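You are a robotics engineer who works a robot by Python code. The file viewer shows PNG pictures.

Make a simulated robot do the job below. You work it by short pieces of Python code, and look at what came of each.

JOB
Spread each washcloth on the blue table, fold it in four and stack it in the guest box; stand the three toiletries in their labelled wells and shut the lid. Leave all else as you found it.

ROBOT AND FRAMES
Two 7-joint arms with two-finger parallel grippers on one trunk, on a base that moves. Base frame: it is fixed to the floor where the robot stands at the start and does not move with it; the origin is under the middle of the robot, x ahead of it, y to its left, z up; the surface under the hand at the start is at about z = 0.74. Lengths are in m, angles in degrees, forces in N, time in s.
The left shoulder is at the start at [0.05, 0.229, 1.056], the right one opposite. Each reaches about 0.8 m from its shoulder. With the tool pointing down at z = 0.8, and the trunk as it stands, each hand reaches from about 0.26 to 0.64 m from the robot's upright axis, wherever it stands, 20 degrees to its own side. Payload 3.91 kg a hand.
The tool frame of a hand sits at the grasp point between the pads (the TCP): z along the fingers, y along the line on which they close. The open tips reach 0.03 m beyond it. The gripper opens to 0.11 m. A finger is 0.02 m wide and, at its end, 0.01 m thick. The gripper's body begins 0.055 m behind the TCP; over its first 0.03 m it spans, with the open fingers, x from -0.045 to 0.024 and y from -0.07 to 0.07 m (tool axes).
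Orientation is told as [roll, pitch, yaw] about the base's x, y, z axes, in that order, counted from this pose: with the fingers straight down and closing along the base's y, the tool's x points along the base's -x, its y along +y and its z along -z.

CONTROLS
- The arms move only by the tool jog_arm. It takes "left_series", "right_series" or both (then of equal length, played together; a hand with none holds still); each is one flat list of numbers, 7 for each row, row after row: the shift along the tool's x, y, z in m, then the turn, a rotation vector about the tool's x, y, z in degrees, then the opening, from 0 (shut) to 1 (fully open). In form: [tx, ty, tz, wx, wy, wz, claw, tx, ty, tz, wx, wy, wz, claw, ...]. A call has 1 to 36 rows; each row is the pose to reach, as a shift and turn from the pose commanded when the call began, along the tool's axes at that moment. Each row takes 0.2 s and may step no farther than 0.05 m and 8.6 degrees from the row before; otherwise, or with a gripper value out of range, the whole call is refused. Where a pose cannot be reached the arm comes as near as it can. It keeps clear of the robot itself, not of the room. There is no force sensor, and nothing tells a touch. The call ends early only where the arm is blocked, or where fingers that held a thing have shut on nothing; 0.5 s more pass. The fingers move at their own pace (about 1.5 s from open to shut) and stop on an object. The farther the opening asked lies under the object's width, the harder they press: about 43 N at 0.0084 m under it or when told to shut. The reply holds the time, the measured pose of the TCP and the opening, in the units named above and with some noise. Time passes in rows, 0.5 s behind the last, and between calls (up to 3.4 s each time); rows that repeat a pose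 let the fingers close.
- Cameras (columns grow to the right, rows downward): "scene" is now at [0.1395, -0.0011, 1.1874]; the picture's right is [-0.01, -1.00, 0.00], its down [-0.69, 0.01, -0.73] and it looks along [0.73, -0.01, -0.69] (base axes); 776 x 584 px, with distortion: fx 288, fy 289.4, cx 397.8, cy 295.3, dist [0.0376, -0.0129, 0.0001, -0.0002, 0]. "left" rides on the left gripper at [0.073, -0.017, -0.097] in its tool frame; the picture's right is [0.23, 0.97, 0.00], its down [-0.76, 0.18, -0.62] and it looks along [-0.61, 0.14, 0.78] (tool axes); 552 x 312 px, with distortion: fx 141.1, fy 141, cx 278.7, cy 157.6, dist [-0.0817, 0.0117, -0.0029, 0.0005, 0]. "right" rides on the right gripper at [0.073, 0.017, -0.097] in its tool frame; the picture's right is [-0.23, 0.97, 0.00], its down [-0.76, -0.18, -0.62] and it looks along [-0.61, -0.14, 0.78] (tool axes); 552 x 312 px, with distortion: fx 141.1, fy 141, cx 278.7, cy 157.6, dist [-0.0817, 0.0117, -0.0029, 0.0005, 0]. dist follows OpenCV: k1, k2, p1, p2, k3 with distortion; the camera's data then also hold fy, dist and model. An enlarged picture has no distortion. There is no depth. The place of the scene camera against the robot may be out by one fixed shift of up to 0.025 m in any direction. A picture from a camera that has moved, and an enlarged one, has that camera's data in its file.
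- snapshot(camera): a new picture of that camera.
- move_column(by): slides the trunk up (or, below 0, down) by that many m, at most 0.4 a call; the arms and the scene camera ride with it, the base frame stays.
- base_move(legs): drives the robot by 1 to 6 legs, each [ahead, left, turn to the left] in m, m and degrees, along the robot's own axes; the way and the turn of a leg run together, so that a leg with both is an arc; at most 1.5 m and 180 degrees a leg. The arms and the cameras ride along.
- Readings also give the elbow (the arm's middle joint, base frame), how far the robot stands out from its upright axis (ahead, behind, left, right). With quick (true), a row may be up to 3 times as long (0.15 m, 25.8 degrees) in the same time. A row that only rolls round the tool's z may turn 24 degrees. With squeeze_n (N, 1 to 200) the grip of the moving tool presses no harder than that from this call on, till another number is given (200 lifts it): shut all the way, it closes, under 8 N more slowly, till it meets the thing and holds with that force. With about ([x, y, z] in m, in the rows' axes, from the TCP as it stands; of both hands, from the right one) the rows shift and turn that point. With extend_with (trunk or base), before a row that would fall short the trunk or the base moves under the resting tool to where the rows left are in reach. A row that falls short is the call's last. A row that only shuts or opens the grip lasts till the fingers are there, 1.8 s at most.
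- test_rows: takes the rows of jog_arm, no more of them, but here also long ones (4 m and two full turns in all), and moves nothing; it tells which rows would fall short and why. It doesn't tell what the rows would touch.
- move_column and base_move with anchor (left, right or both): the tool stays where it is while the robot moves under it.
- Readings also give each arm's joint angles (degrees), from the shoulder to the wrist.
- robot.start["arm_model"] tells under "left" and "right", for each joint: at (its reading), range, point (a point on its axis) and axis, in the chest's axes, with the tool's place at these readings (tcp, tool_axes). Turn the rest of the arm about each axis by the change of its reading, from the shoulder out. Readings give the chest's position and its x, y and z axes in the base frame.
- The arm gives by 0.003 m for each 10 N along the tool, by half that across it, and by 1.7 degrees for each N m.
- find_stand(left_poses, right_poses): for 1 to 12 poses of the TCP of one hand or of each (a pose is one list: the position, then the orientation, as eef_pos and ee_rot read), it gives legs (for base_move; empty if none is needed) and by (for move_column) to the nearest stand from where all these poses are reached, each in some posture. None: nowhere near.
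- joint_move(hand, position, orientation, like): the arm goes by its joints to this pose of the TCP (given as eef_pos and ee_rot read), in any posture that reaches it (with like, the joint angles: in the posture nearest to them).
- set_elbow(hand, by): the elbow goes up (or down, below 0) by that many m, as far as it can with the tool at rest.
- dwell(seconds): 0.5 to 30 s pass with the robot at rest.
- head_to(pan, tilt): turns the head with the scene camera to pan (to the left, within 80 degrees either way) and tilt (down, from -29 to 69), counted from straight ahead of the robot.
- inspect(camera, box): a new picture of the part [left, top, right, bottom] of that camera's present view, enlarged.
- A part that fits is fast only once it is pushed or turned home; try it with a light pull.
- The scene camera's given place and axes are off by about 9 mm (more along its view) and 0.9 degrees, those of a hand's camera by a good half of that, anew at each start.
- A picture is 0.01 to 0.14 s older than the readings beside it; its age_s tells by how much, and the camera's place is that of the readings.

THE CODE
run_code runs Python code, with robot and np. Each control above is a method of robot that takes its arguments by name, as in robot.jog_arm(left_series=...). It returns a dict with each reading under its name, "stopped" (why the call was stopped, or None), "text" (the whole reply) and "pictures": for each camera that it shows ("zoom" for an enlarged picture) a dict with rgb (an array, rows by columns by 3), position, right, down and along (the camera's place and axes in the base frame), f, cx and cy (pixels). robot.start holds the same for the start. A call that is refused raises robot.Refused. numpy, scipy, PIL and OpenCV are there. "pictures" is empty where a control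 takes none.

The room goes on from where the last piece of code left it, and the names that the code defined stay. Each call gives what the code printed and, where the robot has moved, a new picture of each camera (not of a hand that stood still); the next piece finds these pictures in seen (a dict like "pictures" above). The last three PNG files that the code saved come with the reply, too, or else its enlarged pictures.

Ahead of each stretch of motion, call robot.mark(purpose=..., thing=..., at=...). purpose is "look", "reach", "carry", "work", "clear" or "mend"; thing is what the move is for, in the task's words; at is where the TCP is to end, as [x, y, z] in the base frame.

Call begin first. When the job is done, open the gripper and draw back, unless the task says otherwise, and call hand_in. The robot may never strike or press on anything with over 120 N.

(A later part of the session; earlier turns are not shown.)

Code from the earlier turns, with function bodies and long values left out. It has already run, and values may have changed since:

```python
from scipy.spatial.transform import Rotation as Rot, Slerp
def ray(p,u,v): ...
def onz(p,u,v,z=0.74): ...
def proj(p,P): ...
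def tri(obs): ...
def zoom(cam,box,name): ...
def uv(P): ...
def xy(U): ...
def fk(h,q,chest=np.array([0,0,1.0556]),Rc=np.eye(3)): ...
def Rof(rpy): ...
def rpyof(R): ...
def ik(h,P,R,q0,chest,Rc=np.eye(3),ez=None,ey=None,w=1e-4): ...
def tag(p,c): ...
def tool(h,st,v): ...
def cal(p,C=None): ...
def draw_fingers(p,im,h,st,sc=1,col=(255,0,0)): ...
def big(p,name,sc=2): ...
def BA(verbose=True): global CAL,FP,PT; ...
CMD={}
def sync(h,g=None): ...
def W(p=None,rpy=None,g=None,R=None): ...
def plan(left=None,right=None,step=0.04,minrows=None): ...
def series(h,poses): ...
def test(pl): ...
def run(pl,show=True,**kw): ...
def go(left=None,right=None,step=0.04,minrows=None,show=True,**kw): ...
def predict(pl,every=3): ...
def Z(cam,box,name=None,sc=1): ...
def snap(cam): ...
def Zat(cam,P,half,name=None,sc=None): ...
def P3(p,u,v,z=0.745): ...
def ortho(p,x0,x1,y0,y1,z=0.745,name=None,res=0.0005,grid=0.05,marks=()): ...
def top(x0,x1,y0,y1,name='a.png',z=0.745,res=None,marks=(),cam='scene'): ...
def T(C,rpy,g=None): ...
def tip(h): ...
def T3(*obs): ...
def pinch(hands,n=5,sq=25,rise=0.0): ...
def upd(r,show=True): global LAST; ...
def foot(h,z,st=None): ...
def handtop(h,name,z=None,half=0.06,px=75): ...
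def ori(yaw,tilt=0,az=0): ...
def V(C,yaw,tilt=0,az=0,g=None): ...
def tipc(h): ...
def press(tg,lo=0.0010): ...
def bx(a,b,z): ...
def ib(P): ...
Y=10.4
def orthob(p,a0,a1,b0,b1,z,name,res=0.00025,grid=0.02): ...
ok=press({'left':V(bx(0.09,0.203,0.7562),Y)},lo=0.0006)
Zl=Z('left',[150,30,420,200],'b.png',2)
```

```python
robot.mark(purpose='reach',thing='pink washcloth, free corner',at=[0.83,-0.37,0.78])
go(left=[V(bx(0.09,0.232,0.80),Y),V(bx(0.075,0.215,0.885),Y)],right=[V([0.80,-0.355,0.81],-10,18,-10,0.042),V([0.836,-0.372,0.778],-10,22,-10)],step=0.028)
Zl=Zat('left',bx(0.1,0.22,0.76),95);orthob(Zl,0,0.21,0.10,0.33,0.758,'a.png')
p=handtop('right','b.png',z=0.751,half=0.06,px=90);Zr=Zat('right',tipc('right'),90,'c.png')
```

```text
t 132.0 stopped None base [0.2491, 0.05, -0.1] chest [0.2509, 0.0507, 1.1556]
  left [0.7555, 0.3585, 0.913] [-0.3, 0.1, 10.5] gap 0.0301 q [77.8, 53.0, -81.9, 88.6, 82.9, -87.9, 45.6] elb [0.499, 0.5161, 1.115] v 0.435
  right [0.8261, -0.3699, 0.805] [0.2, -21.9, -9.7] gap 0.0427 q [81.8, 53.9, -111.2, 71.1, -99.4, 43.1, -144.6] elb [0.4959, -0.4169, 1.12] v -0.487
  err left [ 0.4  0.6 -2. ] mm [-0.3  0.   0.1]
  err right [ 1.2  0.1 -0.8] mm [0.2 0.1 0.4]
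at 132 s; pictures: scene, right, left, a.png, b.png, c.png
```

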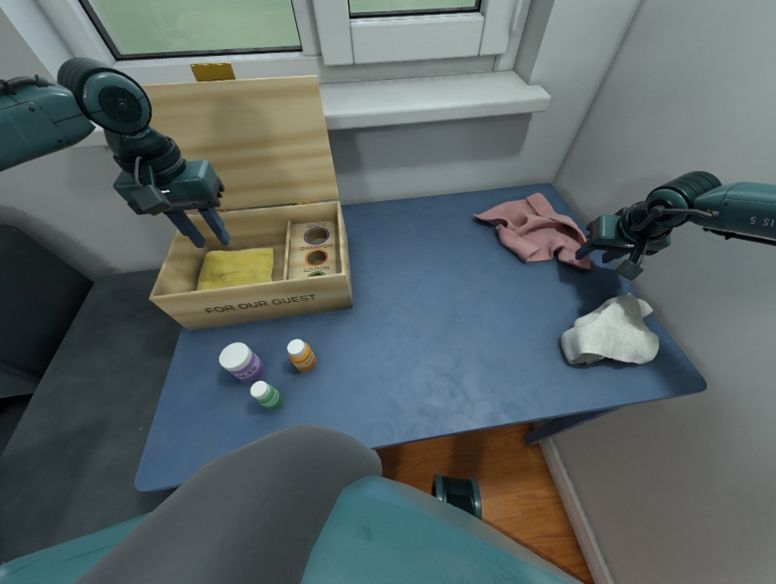

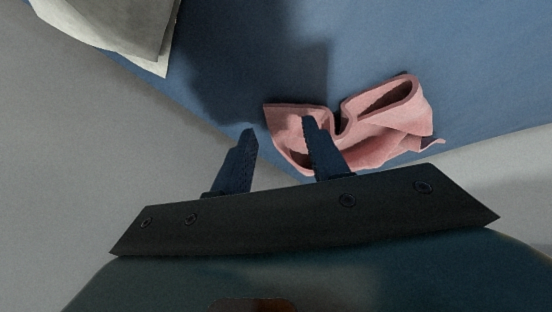

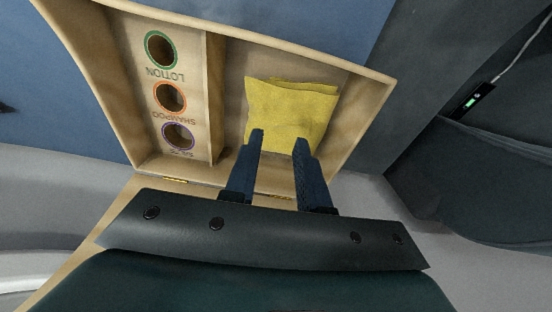

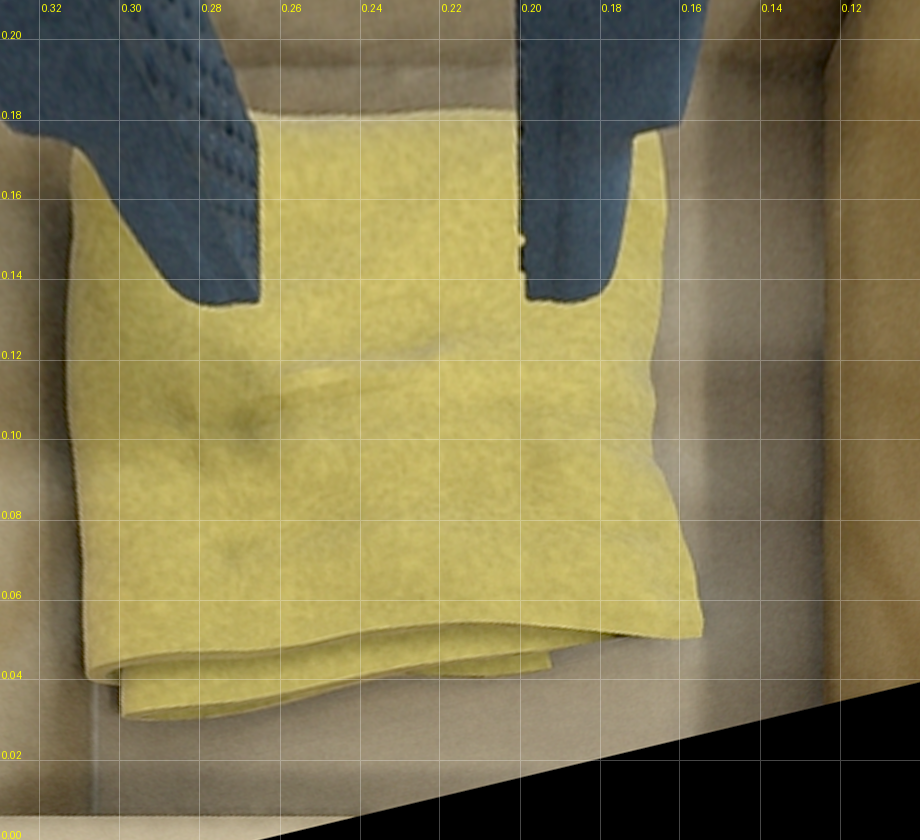

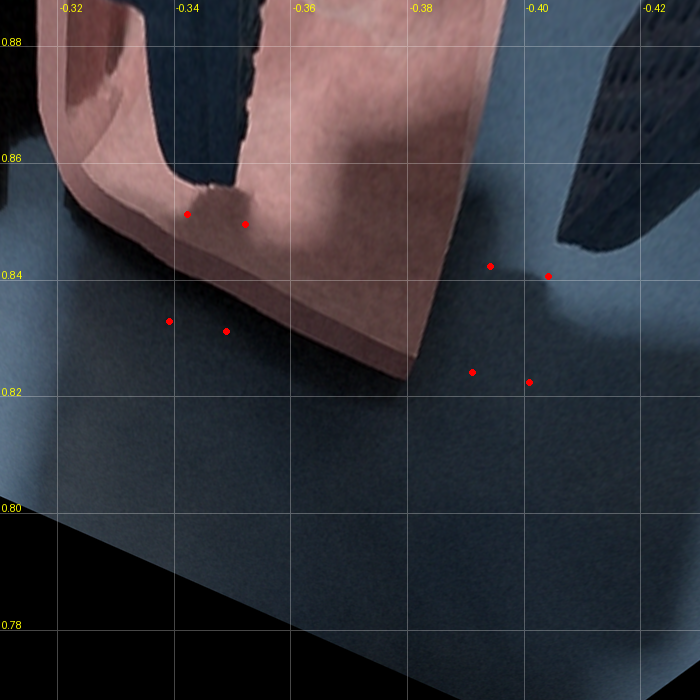

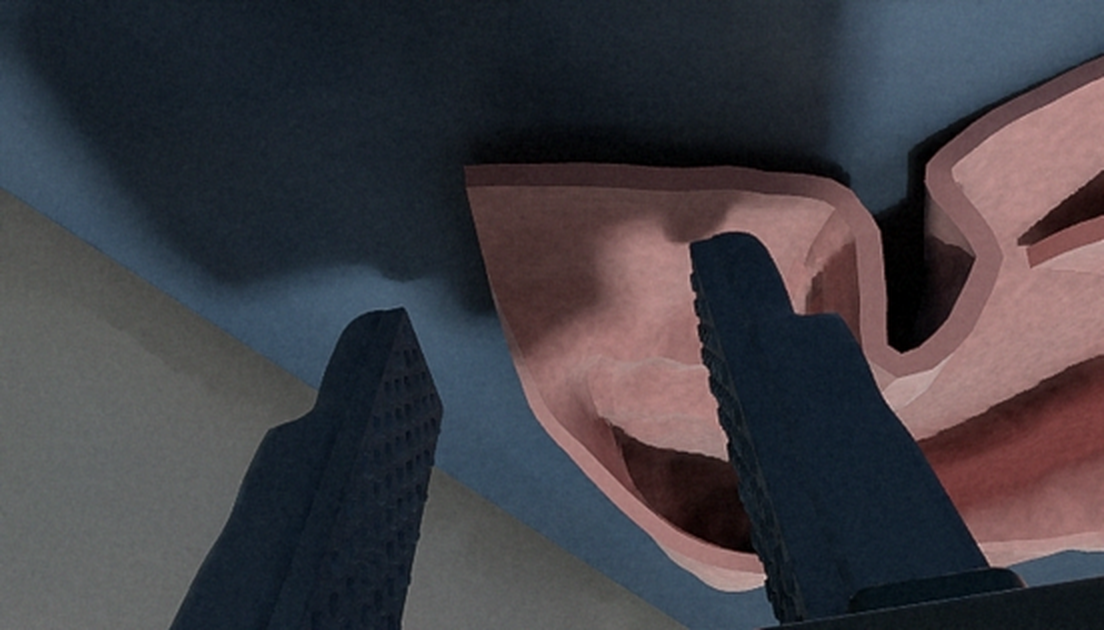

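```python
sync('left')
R=ori(-19,22,-19);w=W(np.array([0.845,-0.368,0.7428])-R@[0.01,0,0.03],R=R,g=0.038)
ok=press({'right':w})
robot.mark(purpose='work',thing='pink washcloth: pinch the corner',at=list(CMD['right']['p']))
if ok: pinch(['right'],sq=18,n=4)
Zr=Zat('right',tipc('right'),80,'c.png')
```

```text
{'right': (2.0, array([ 0.855 , -0.3695,  0.7487]))}
t 140.6 stopped None base [0.2491, 0.05, -0.1] chest [0.2504, 0.0509, 1.1556]
  left [0.7552, 0.3587, 0.9133] [-0.3, 0.1, 10.5] gap 0.0301 q [77.7, 53.0, -81.9, 88.5, 83.0, -88.0, 45.5] elb [0.499, 0.5161, 1.115] v 0.435
  right [0.8448, -0.3668, 0.7765] [0.5, -22.4, -18.9] gap 0.0042 q [77.8, 47.1, -111.0, 62.1, -100.8, 41.9, -135.0] elb [0.519, -0.392, 1.1009] v -0.466
  err right [1.7 0.6 2.1] mm [ 0.3 -0.5  0.3]
at 141 s; pictures: scene, right, c.png
```

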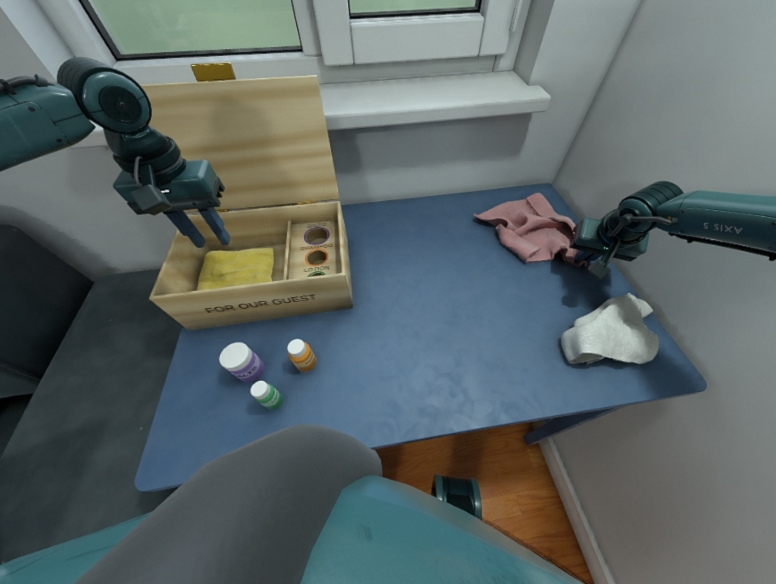

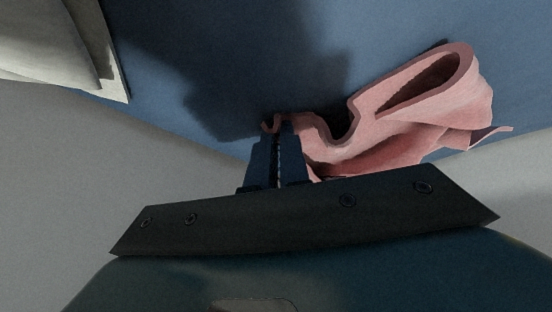

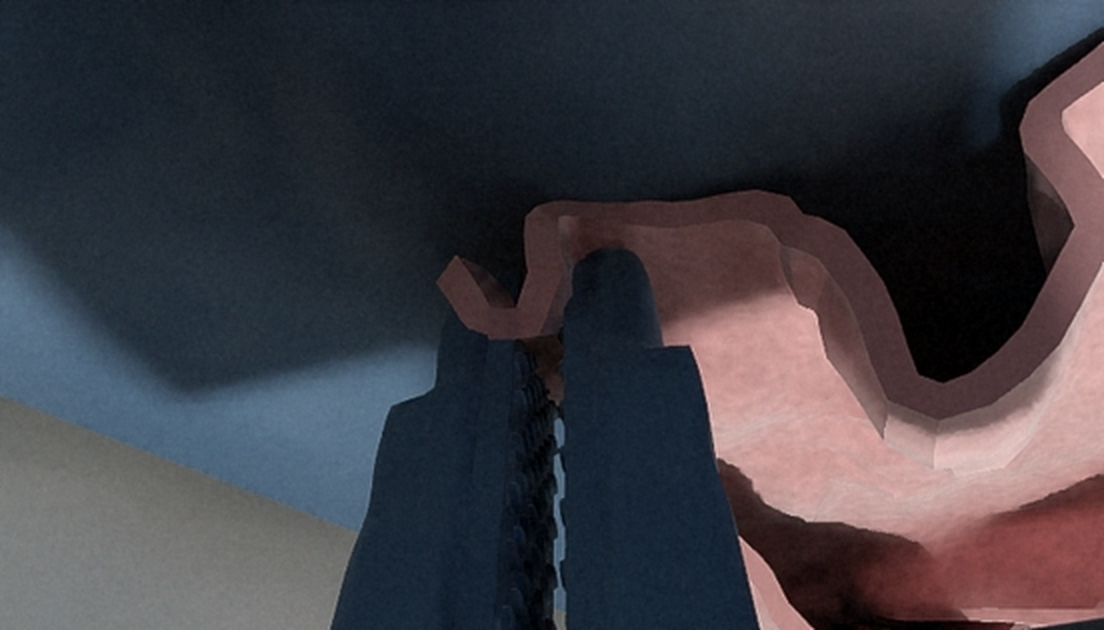

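```python
pl=plan(right=[V([0.855,-0.35,0.81],-19,24,-19),V([0.83,-0.25,1.0],-10,36,-10),V([0.77,-0.15,1.135],0,45,0)],step=[0.025,0.04,0.035])
test(pl);predict(pl,2)
```

```text
15 rows: every row is in reach
right 1 [ 0.843 -0.355  0.812] [  83.   50. -112.   70. -105.   46. -130.] e0.000 [ 0.513 -0.402  1.121] v-0.475
right 3 [ 0.842 -0.334  0.865] [  89.   52. -111.   79. -108.   52. -124.] e0.000 [ 0.505 -0.412  1.145] v-0.484
right 5 [ 0.833 -0.302  0.93 ] [  96.   56. -110.   91. -113.   58. -120.] e0.000 [ 0.491 -0.423  1.17 ] v-0.492
right 7 [ 0.82  -0.264  0.996] [ 103.   57. -107.  101. -115.   64. -117.] e0.000 [ 0.482 -0.428  1.191] v-0.496
right 9 [ 0.804 -0.229  1.051] [ 108.   57. -105.  108. -114.   69. -115.] e0.000 [ 0.478 -0.427  1.209] v-0.495
right 11 [ 0.779 -0.191  1.103] [ 114.   56. -101.  114. -112.   74. -113.] e0.000 [ 0.476 -0.424  1.228] v-0.491
right 13 [ 0.756 -0.159  1.144] [ 118.   54.  -98.  119. -109.   77. -112.] e0.000 [ 0.477 -0.418  1.246] v-0.485
right 14 [ 0.749 -0.15   1.156] [ 119.   53.  -97.  119. -108.   78. -111.] e0.000 [ 0.477 -0.415  1.252] v-0.482
at 141 s; pictures: scene
```

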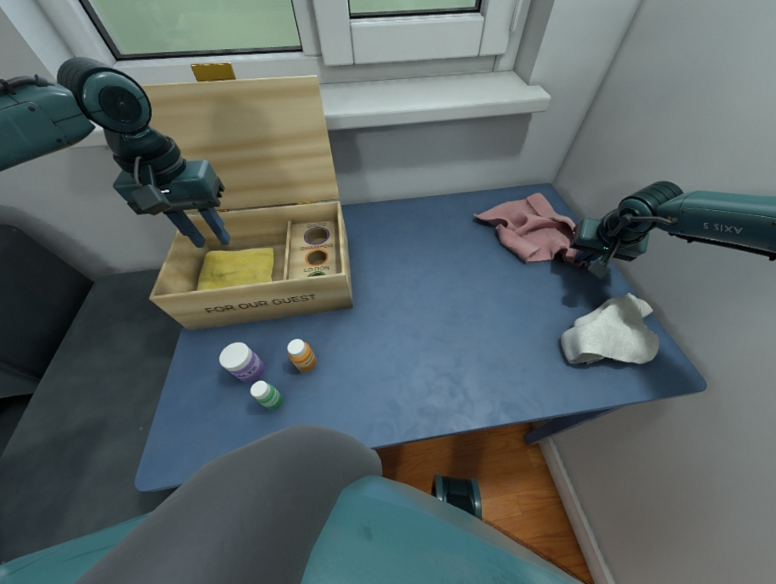

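```python
robot.mark(purpose='work',thing='pink washcloth: lift it by one corner to open it',at=[0.749,-0.15,1.156])
pl=plan(right=[V([0.855,-0.35,0.81],-19,24,-19),V([0.83,-0.25,1.0],-10,36,-10),V([0.77,-0.15,1.135],0,45,0)],
        left=[V([0.75,0.33,0.905],-8,4,-90),V([0.745,0.19,0.93],-55,22,-90,0.05),V([0.74,0.07,0.93],-90,40,-90)],step=[0.025,0.04,0.035])
test(pl);run(pl)
Zs=Zat('scene',[0.78,-0.14,0.95],130,'a.png');Zl=Zat('left',[0.78,-0.14,0.9],90,'b.png')
```

```text
18 rows: every row is in reach
t 144.7 stopped None base [0.2491, 0.05, -0.1] chest [0.2509, 0.0508, 1.1558]
  left [0.7394, 0.0893, 0.9535] [0.1, -40.1, -90.1] gap 0.0501 q [68.5, 34.9, -70.3, 93.4, 97.1, -65.4, -39.6] elb [0.5491, 0.4422, 1.065] v 0.354
  right [0.7478, -0.1494, 1.1562] [0.1, -45.1, 0.2] gap 0.0043 q [121.2, 53.5, -99.2, 119.8, -107.7, 76.5, -111.1] elb [0.474, -0.4151, 1.257] v -0.482
  err left [-0.6  0.   0.5] mm [-0.1 -0.1 -0. ]
  err right [-1.   0.6 -0. ] mm [ 0.1 -0.1  0.3]
at 145 s; pictures: scene, right, left, a.png, b.png
```

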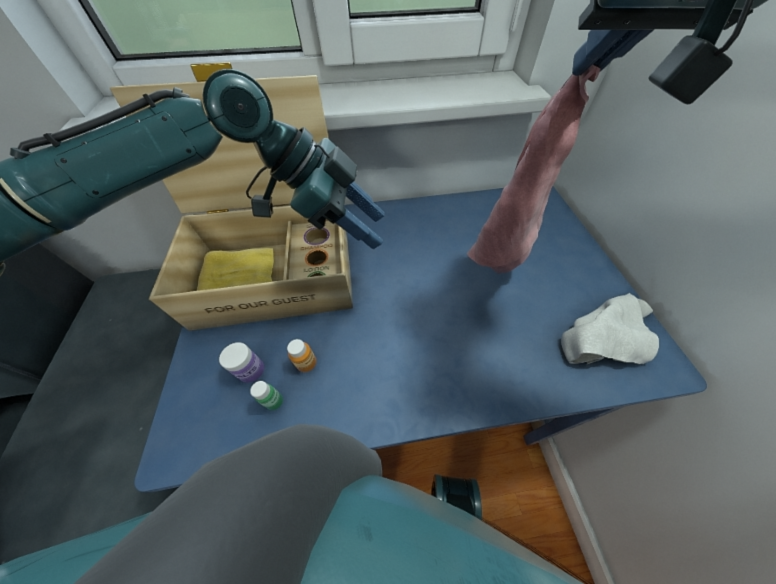

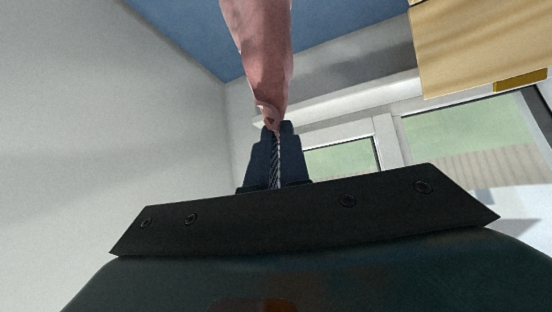

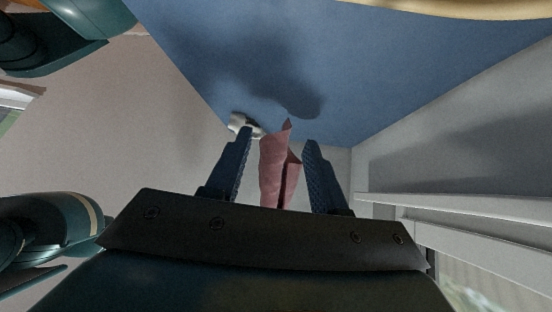

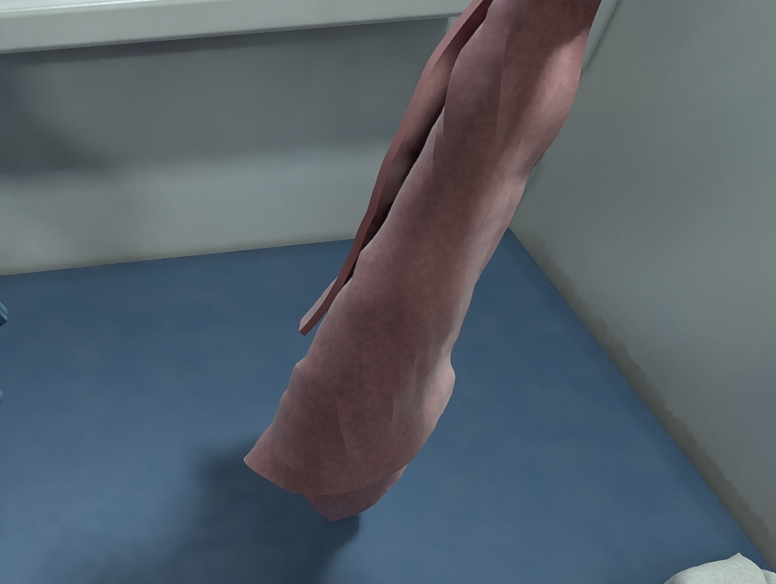

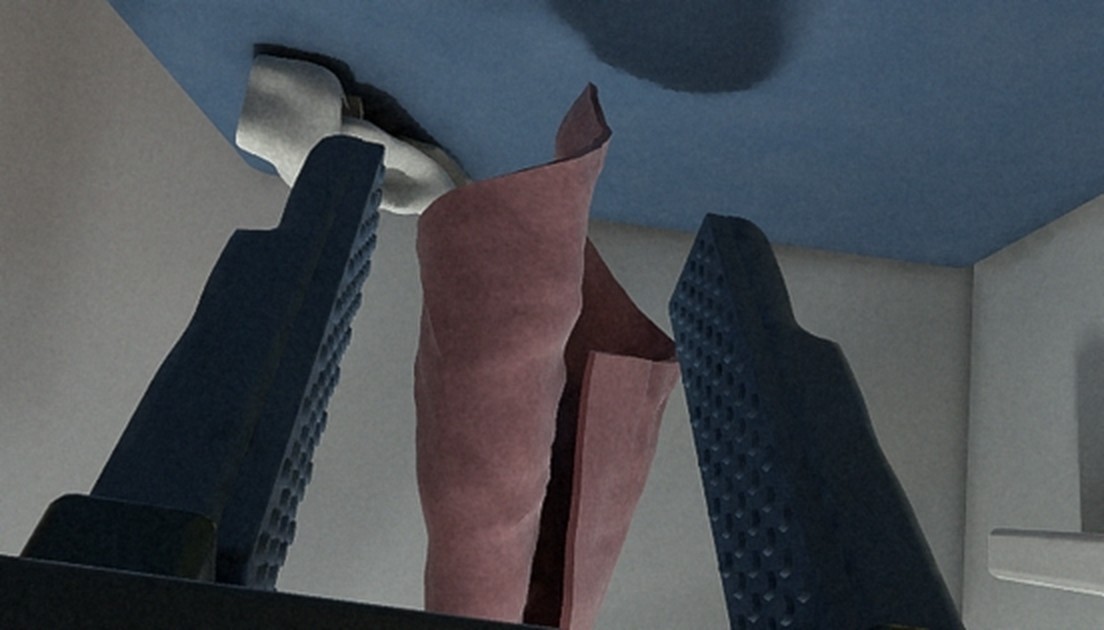

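```python
Zs=Z('scene',[440,120,600,280],'a.png');Zl=Z('left',[235,110,335,215],'b.png',2);Zr=Z('right',[195,0,335,140],'c.png',2)
```

```text
at 149 s; pictures: a.png, b.png, c.png
```

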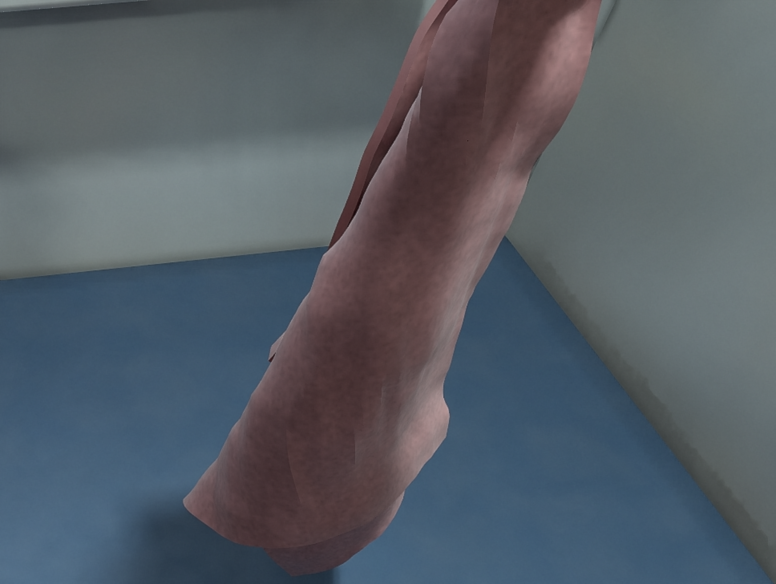

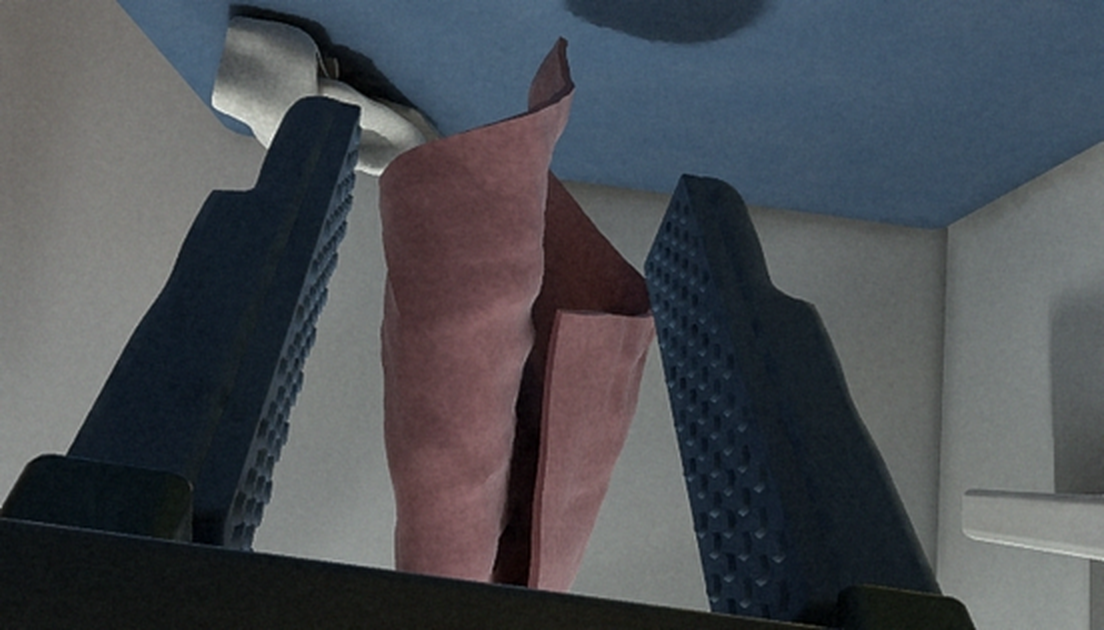

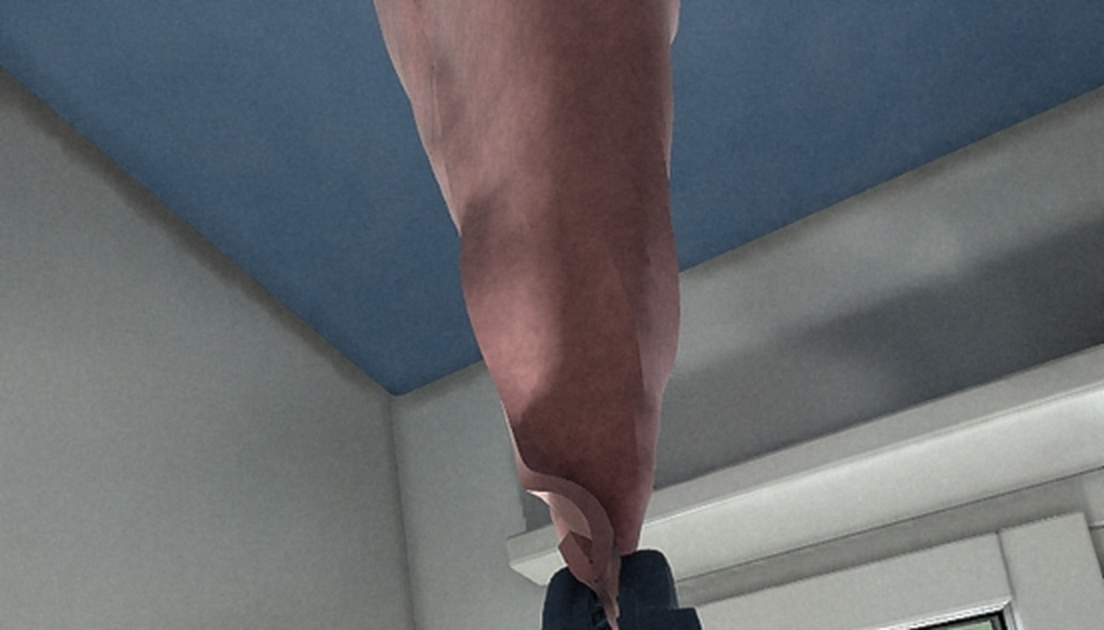

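```python
print(T3((Zs,270,360),(Zl,278,155.5)),T3((Zs,184,501),(Zl,286.5,46)),T3((Zs,300,575),(Zl,281,19)))
Zs=Z('scene',[440,120,600,280],'a.png');Zl=Z('left',[245,115,325,195],'b.png',2)
```

```text
(array([ 0.7864, -0.1086,  0.9183]), [0.0, 0.0]) (array([ 0.7744, -0.0831,  0.8391]), [0.0017, 0.0017]) (array([ 0.779 , -0.1605,  0.7764]), [0.0025, 0.0025])
at 153 s; pictures: a.png, b.png
```

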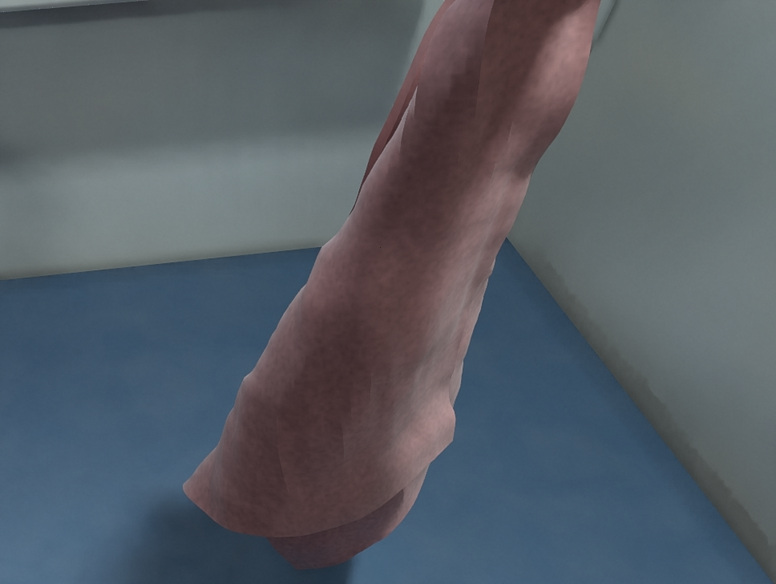

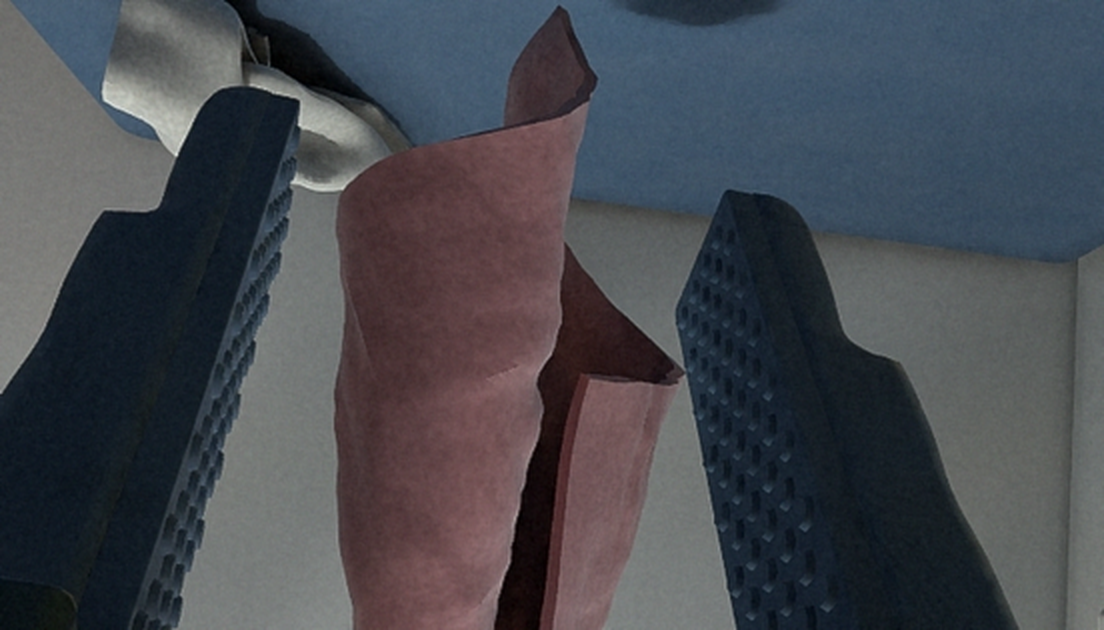

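```python
Zs2=Z('scene',[510,40,630,170],'a.png');Zr=Z('right',[235,80,315,140],'c.png',2);Zl2=Z('left',[245,160,325,215],'b.png',2)
```

```text
at 153 s; pictures: a.png, c.png, b.png
```

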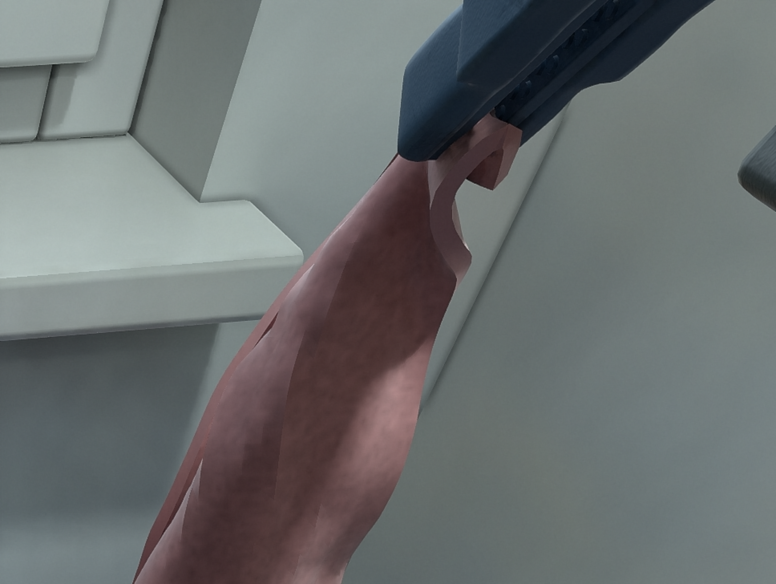

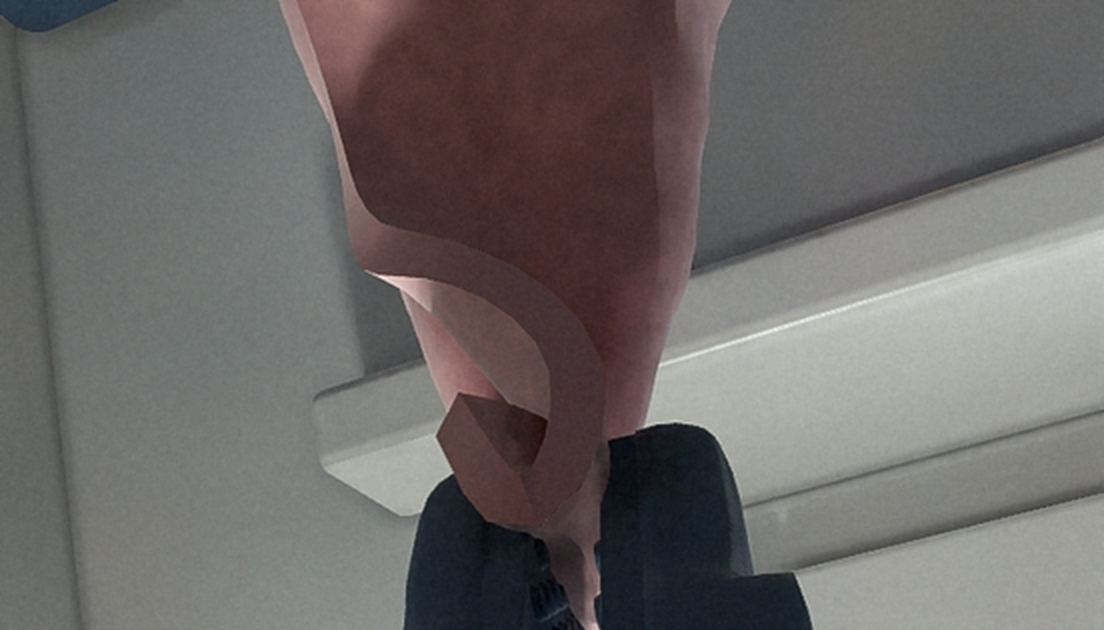

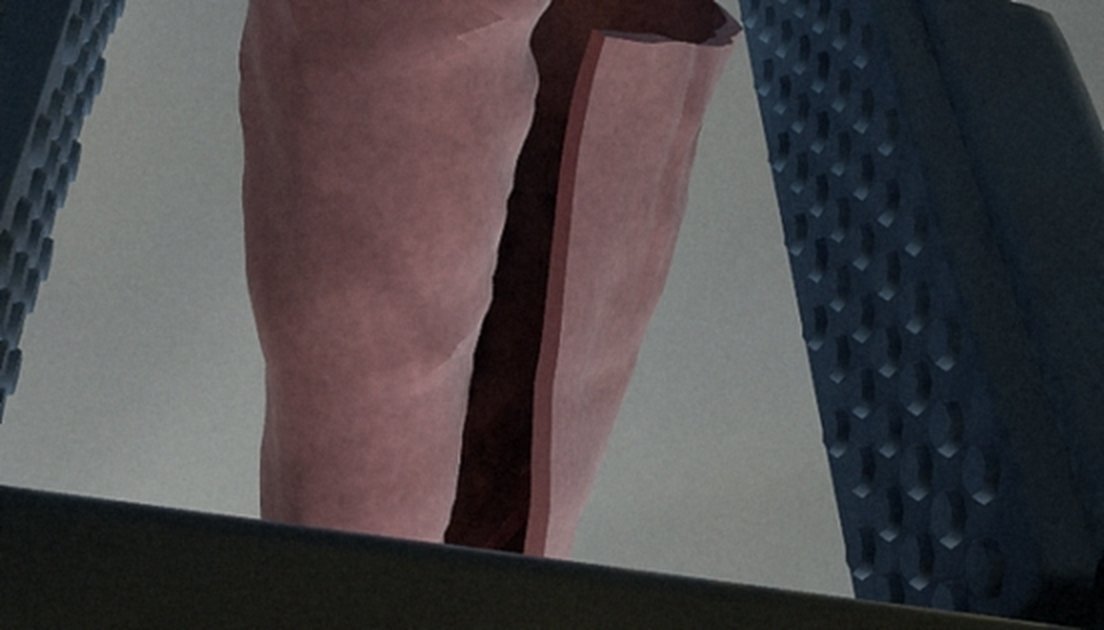

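```python
def rollrows(h,deg,step=15,start=None):
    c=start or CMD[h];n=int(np.ceil(abs(deg)/step));s=np.linspace(0,1,n+2)[1:];s=0.6*s+0.4*(3*s**2-2*s**3)
    return [dict(p=c['p'],R=c['R']@Rot.from_rotvec([0,0,np.radians(deg*k)]).as_matrix(),g=c['g']) for k in s]
pl=plan(right=[V([0.72,-0.14,1.125],-30,14,0)],step=0.02)
pl['right']+=rollrows('right',240,start=pl['right'][-1])
test(pl);predict(pl,3)
```

```text
24 rows: right hand would fall short: row 18, 19, 20, 21, 22, 23, 24 (row 18: joint 7 at its end (1 is at the shoulder); short by 0.001 m and 114.0 degrees; another posture of the arm reaches the last pose; with extend_with the robot looks for a place from which the rows are in reach)
right 2 [ 0.734 -0.146  1.155] [ 122.   49.  -98.  113.  -94.   85. -103.] e0.000 [ 0.488 -0.398  1.27 ] v-0.468
right 5 [ 0.716 -0.141  1.154] [122.  45. -96. 105. -79.  92. -94.] e0.000 [ 0.5   -0.385  1.276] v-0.456
right 8 [ 0.713 -0.14   1.154] [122.  45. -98. 103. -76.  92. -72.] e0.000 [ 0.5   -0.383  1.279] v-0.454
right 11 [ 0.713 -0.14   1.154] [ 125.   45. -101.  103.  -75.   91.  -30.] e0.000 [ 0.496 -0.382  1.286] v-0.453
right 14 [ 0.713 -0.14   1.154] [ 128.   44. -104.  103.  -73.   89.   18.] e0.000 [ 0.491 -0.38   1.296] v-0.450
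right 17 [ 0.713 -0.14   1.154] [ 131.   44. -109.  103.  -71.   86.   68.] e0.000 [ 0.486 -0.378  1.306] v-0.447
right 20 [ 0.713 -0.14   1.154] [ 134.   43. -113.  103.  -69.   84.  112.] e0.000 [ 0.48  -0.375  1.317] v-0.443
right 23 [ 0.713 -0.14   1.154] [ 137.   42. -116.  103.  -67.   82.  144.] e0.000 [ 0.475 -0.371  1.326] v-0.439
at 153 s; pictures: scene
```

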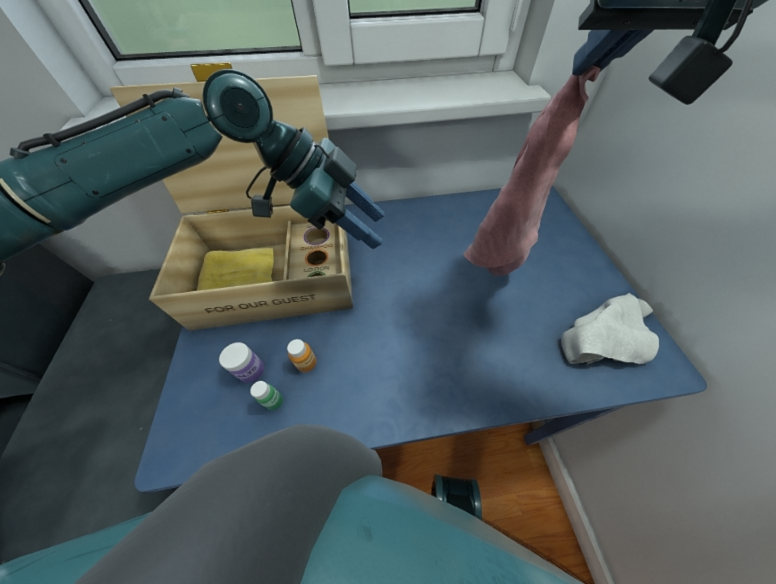

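```python
robot.mark(purpose='work',thing='pink washcloth: turn it so that a side corner faces the left hand',at=[0.713,-0.14,1.154])
pl=plan(right=[V([0.72,-0.14,1.125],-30,14,0)],step=0.02)
pl['right']+=rollrows('right',95,start=pl['right'][-1])
run(pl)
```

```text
t 156.4 stopped None base [0.2491, 0.05, -0.1] chest [0.2509, 0.0505, 1.1544]
  left [0.7393, 0.0894, 0.9534] [0.0, -40.0, -89.9] gap 0.0501 q [68.6, 35.0, -70.2, 93.5, 97.2, -65.5, -39.4] elb [0.5489, 0.442, 1.064] v 0.354
  right [0.7117, -0.1399, 1.1536] [11.6, 8.1, -124.1] gap 0.0042 q [126.8, 44.5, -103.0, 103.4, -73.7, 89.4, 1.9] elb [0.4918, -0.3809, 1.291] v -0.451
  err right [-1.   0.1 -0.5] mm [ 0.1 -0.1  0.1]
at 156 s; pictures: scene, right
```

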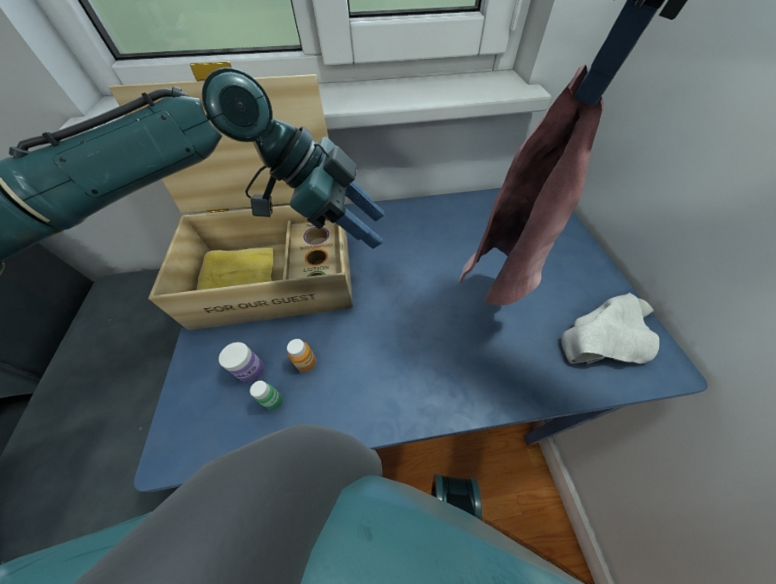

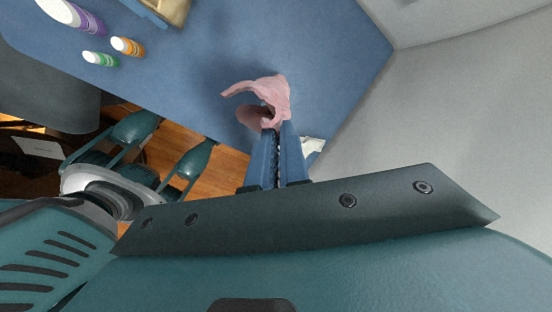

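```python
Zs=Zat('scene',[0.72,-0.14,0.9],115,'a.png');Zl=Zat('left',[0.72,-0.14,0.88],85,'b.png')
```

```text
at 158 s; pictures: a.png, b.png
```

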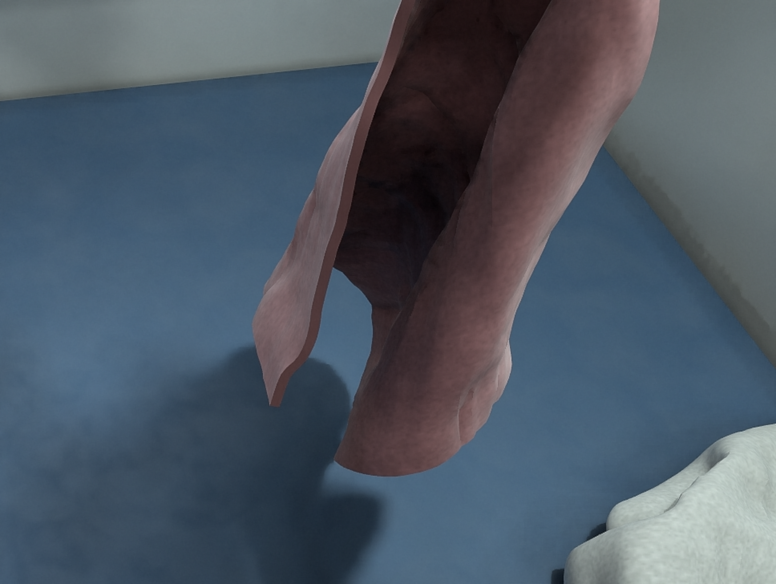

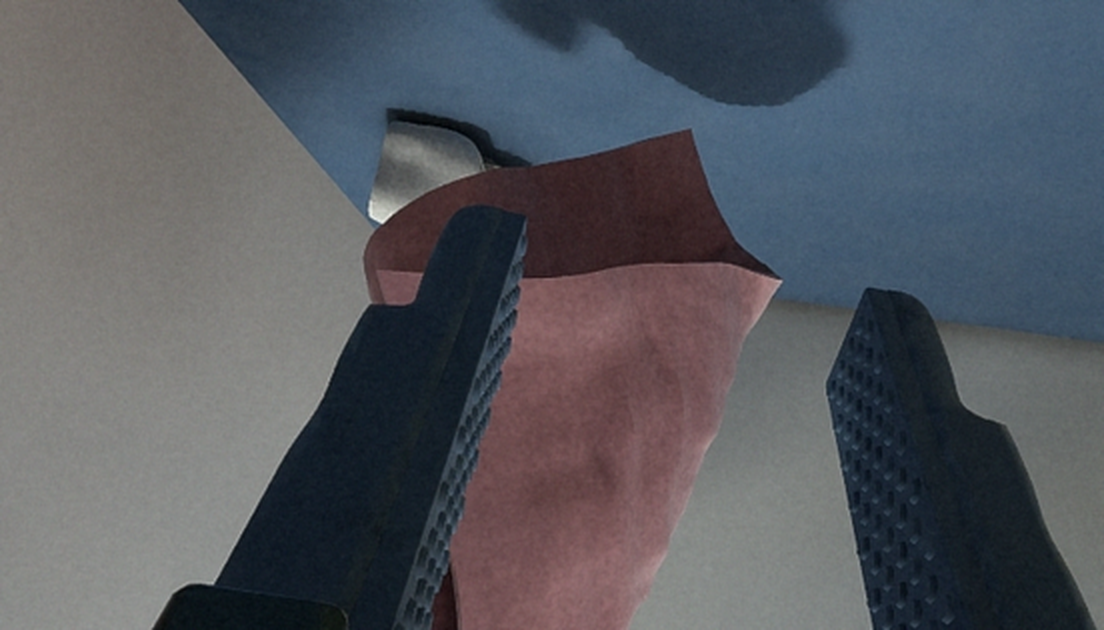

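```python
Zs=Zat('scene',[0.68,-0.1,0.9],75,'a.png');Zl=Zat('left',[0.68,-0.1,0.88],70,'b.png');Zr=Zat('right',[0.68,-0.1,0.88],70,'c.png')
```

```text
at 162 s; pictures: a.png, b.png, c.png
```

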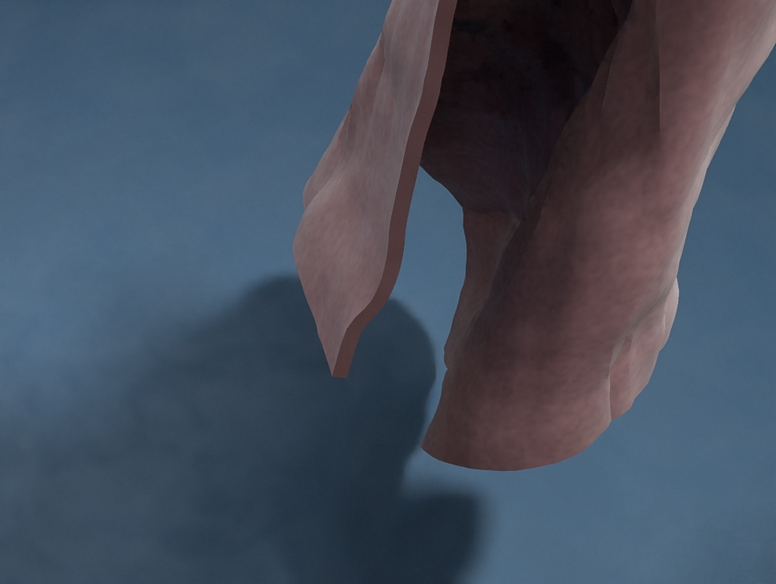

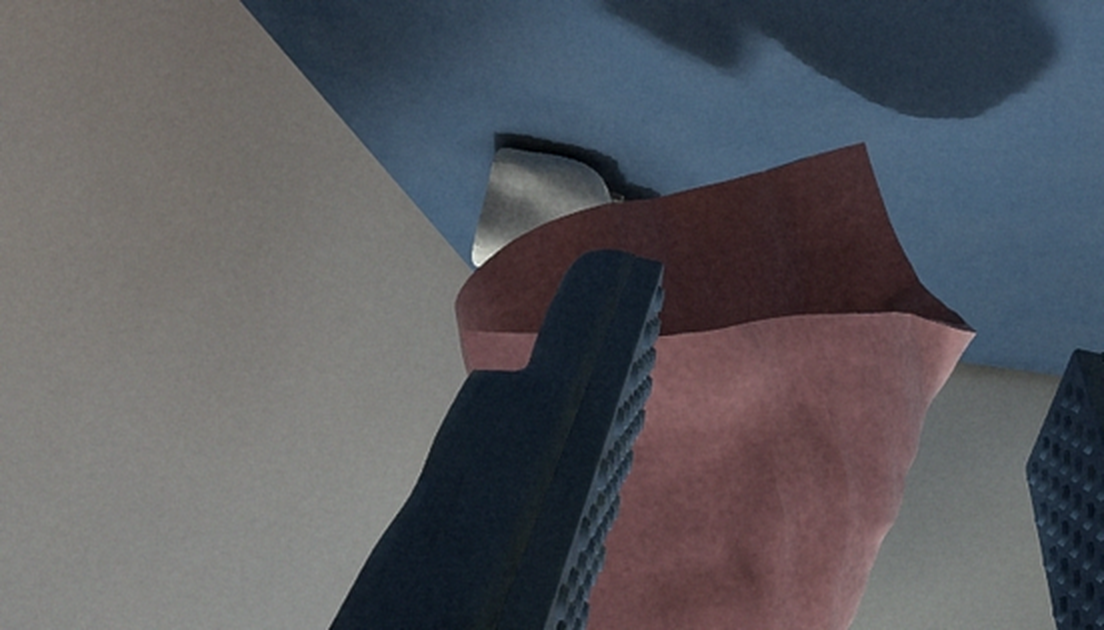

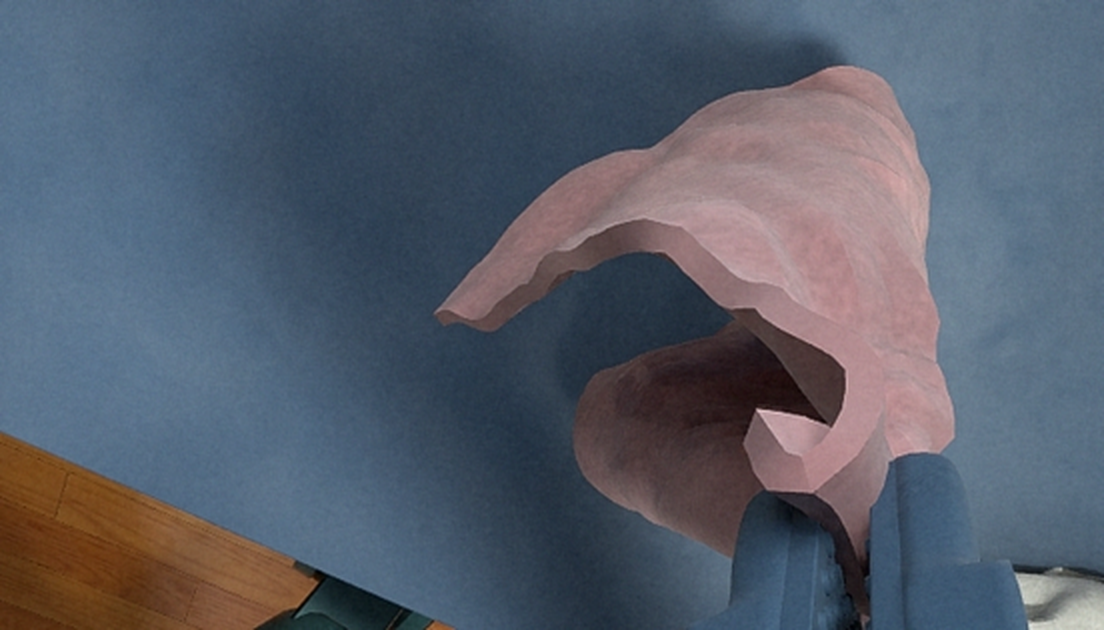

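```python
B,e=T3((Zs,339,377),(Zl,232,165.5),(Zr,218.5,158));print(B,e,T3((Zs,339,377),(Zl,232,165.5)),T3((Zl,232,165.5),(Zr,218.5,158)))
for p,u,v in((Zs,293,248),(Zr,270,98),(Zr,290,87),(Zr,320,75),(Zr,290,200),(Zs,425,447)): print(P3(p,u,v,B[2]))
ortho(Zr,0.6,0.8,-0.22,-0.02,B[2],'a.png',0.00025,grid=0.02);
```

```text
[ 0.6564 -0.0727  0.8957] [0.0097, 0.0005, 0.0098] (array([ 0.6541, -0.0824,  0.8931]), [0.0004, 0.0004]) (array([ 0.66  , -0.0639,  0.8984]), [0.001, 0.001])
[ 0.7004 -0.0742  0.8957]
[ 0.708  -0.0688  0.8957]
[ 0.7203 -0.0742  0.8957]
[ 0.7369 -0.0837  0.8957]
[ 0.6668 -0.1105  0.8957]
[ 0.6282 -0.1017  0.8957]
at 162 s; pictures: a.png
```

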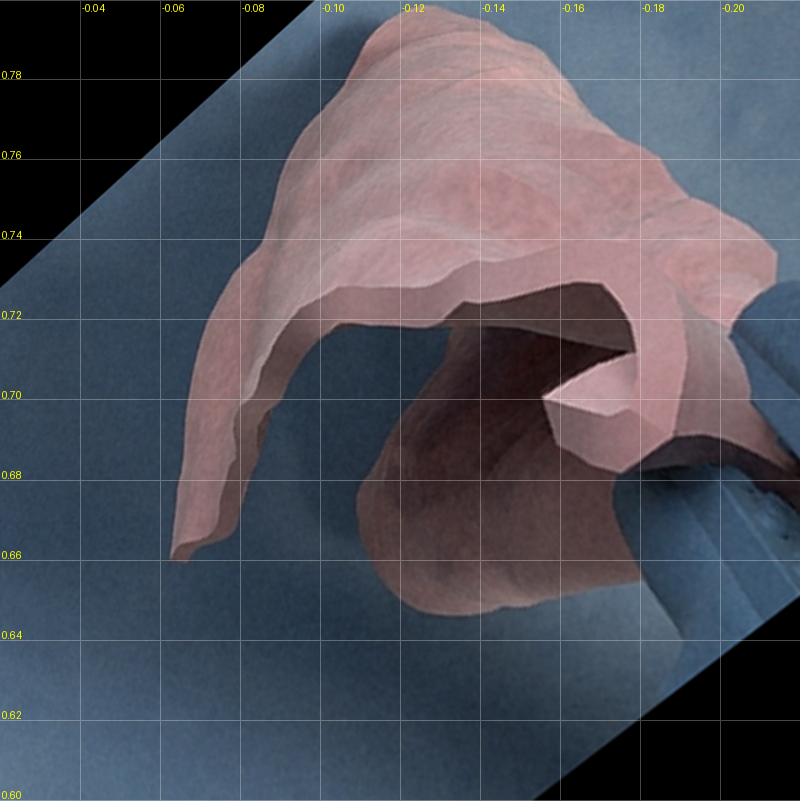

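```python
robot.mark(purpose='reach',thing='pink washcloth, second corner',at=[0.66,-0.073,0.931])
pl=plan(left=[V([0.67,0.01,0.945],-50,36,-55,0.044),V([0.632,-0.055,0.95],-15,46,-15),V([0.636,-0.07,0.944],-5,50,-5)],step=0.03)
test(pl);predict(pl,4)
```

```text
15 rows: every row is in reach
left 3 [0.696 0.057 0.963] [ 70.  35. -73. 110.  77. -62.   2.] e0.000 [0.55  0.443 1.068] v0.355
left 7 [0.65  0.013 0.97 ] [ 69.  24. -76. 122.  51. -78.  49.] e0.000 [0.574 0.39  1.056] v0.299
left 11 [ 0.613 -0.038  0.971] [  67.    4.  -84.  121.   27. -102.   81.] e0.000 [0.588 0.284 1.036] v0.192
left 14 [ 0.613 -0.068  0.963] [  66.   -8.  -89.  110.   17. -113.   94.] e0.000 [0.578 0.219 1.03 ] v0.129
at 162 s; pictures: scene
```

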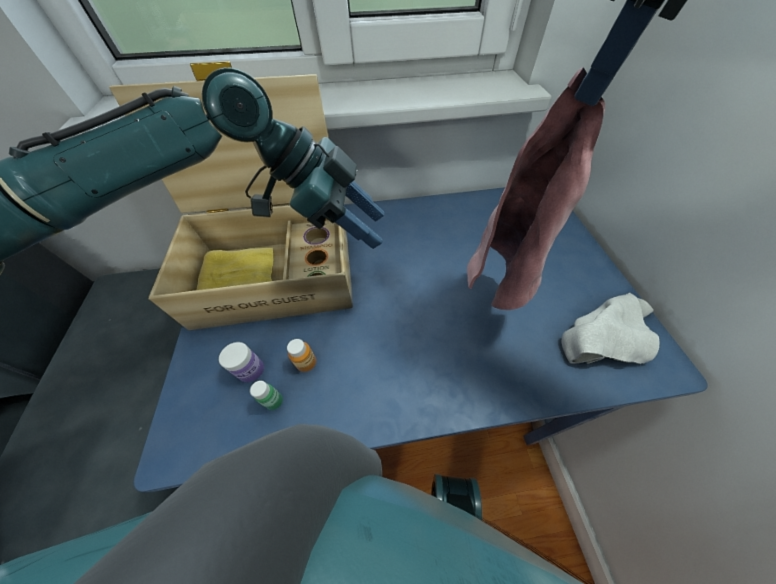

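```python
go(left=[V([0.675,0.015,0.945],-52,36,-56,0.044),V([0.636,-0.045,0.95],-22,45,-22),V([0.638,-0.062,0.944],-14,48,-14)],step=0.03)
Zl=Zat('left',tipc('left'),90,'b.png');Zr=Zat('right',[0.68,-0.1,0.88],70,'c.png');Zs=Zat('scene',[0.68,-0.1,0.9],75,'a.png')
```

```text
t 165.2 stopped None base [0.2491, 0.05, -0.1] chest [0.2507, 0.051, 1.1555]
  left [0.6158, -0.0563, 0.9644] [0.0, -48.0, -14.2] gap 0.044 q [68.4, -1.2, -88.9, 116.2, 22.0, -105.4, 89.3] elb [0.589, 0.254, 1.0419] v 0.162
  right [0.7117, -0.1403, 1.1536] [11.7, 8.0, -124.0] gap 0.0042 q [126.7, 44.6, -103.1, 103.5, -73.9, 89.3, 1.8] elb [0.4922, -0.3822, 1.2921] v -0.452
  err left [-0.6  0.3  0.3] mm [ 0.  -0.  -0.2]
at 166 s; pictures: scene, left, b.png, c.png, a.png
```

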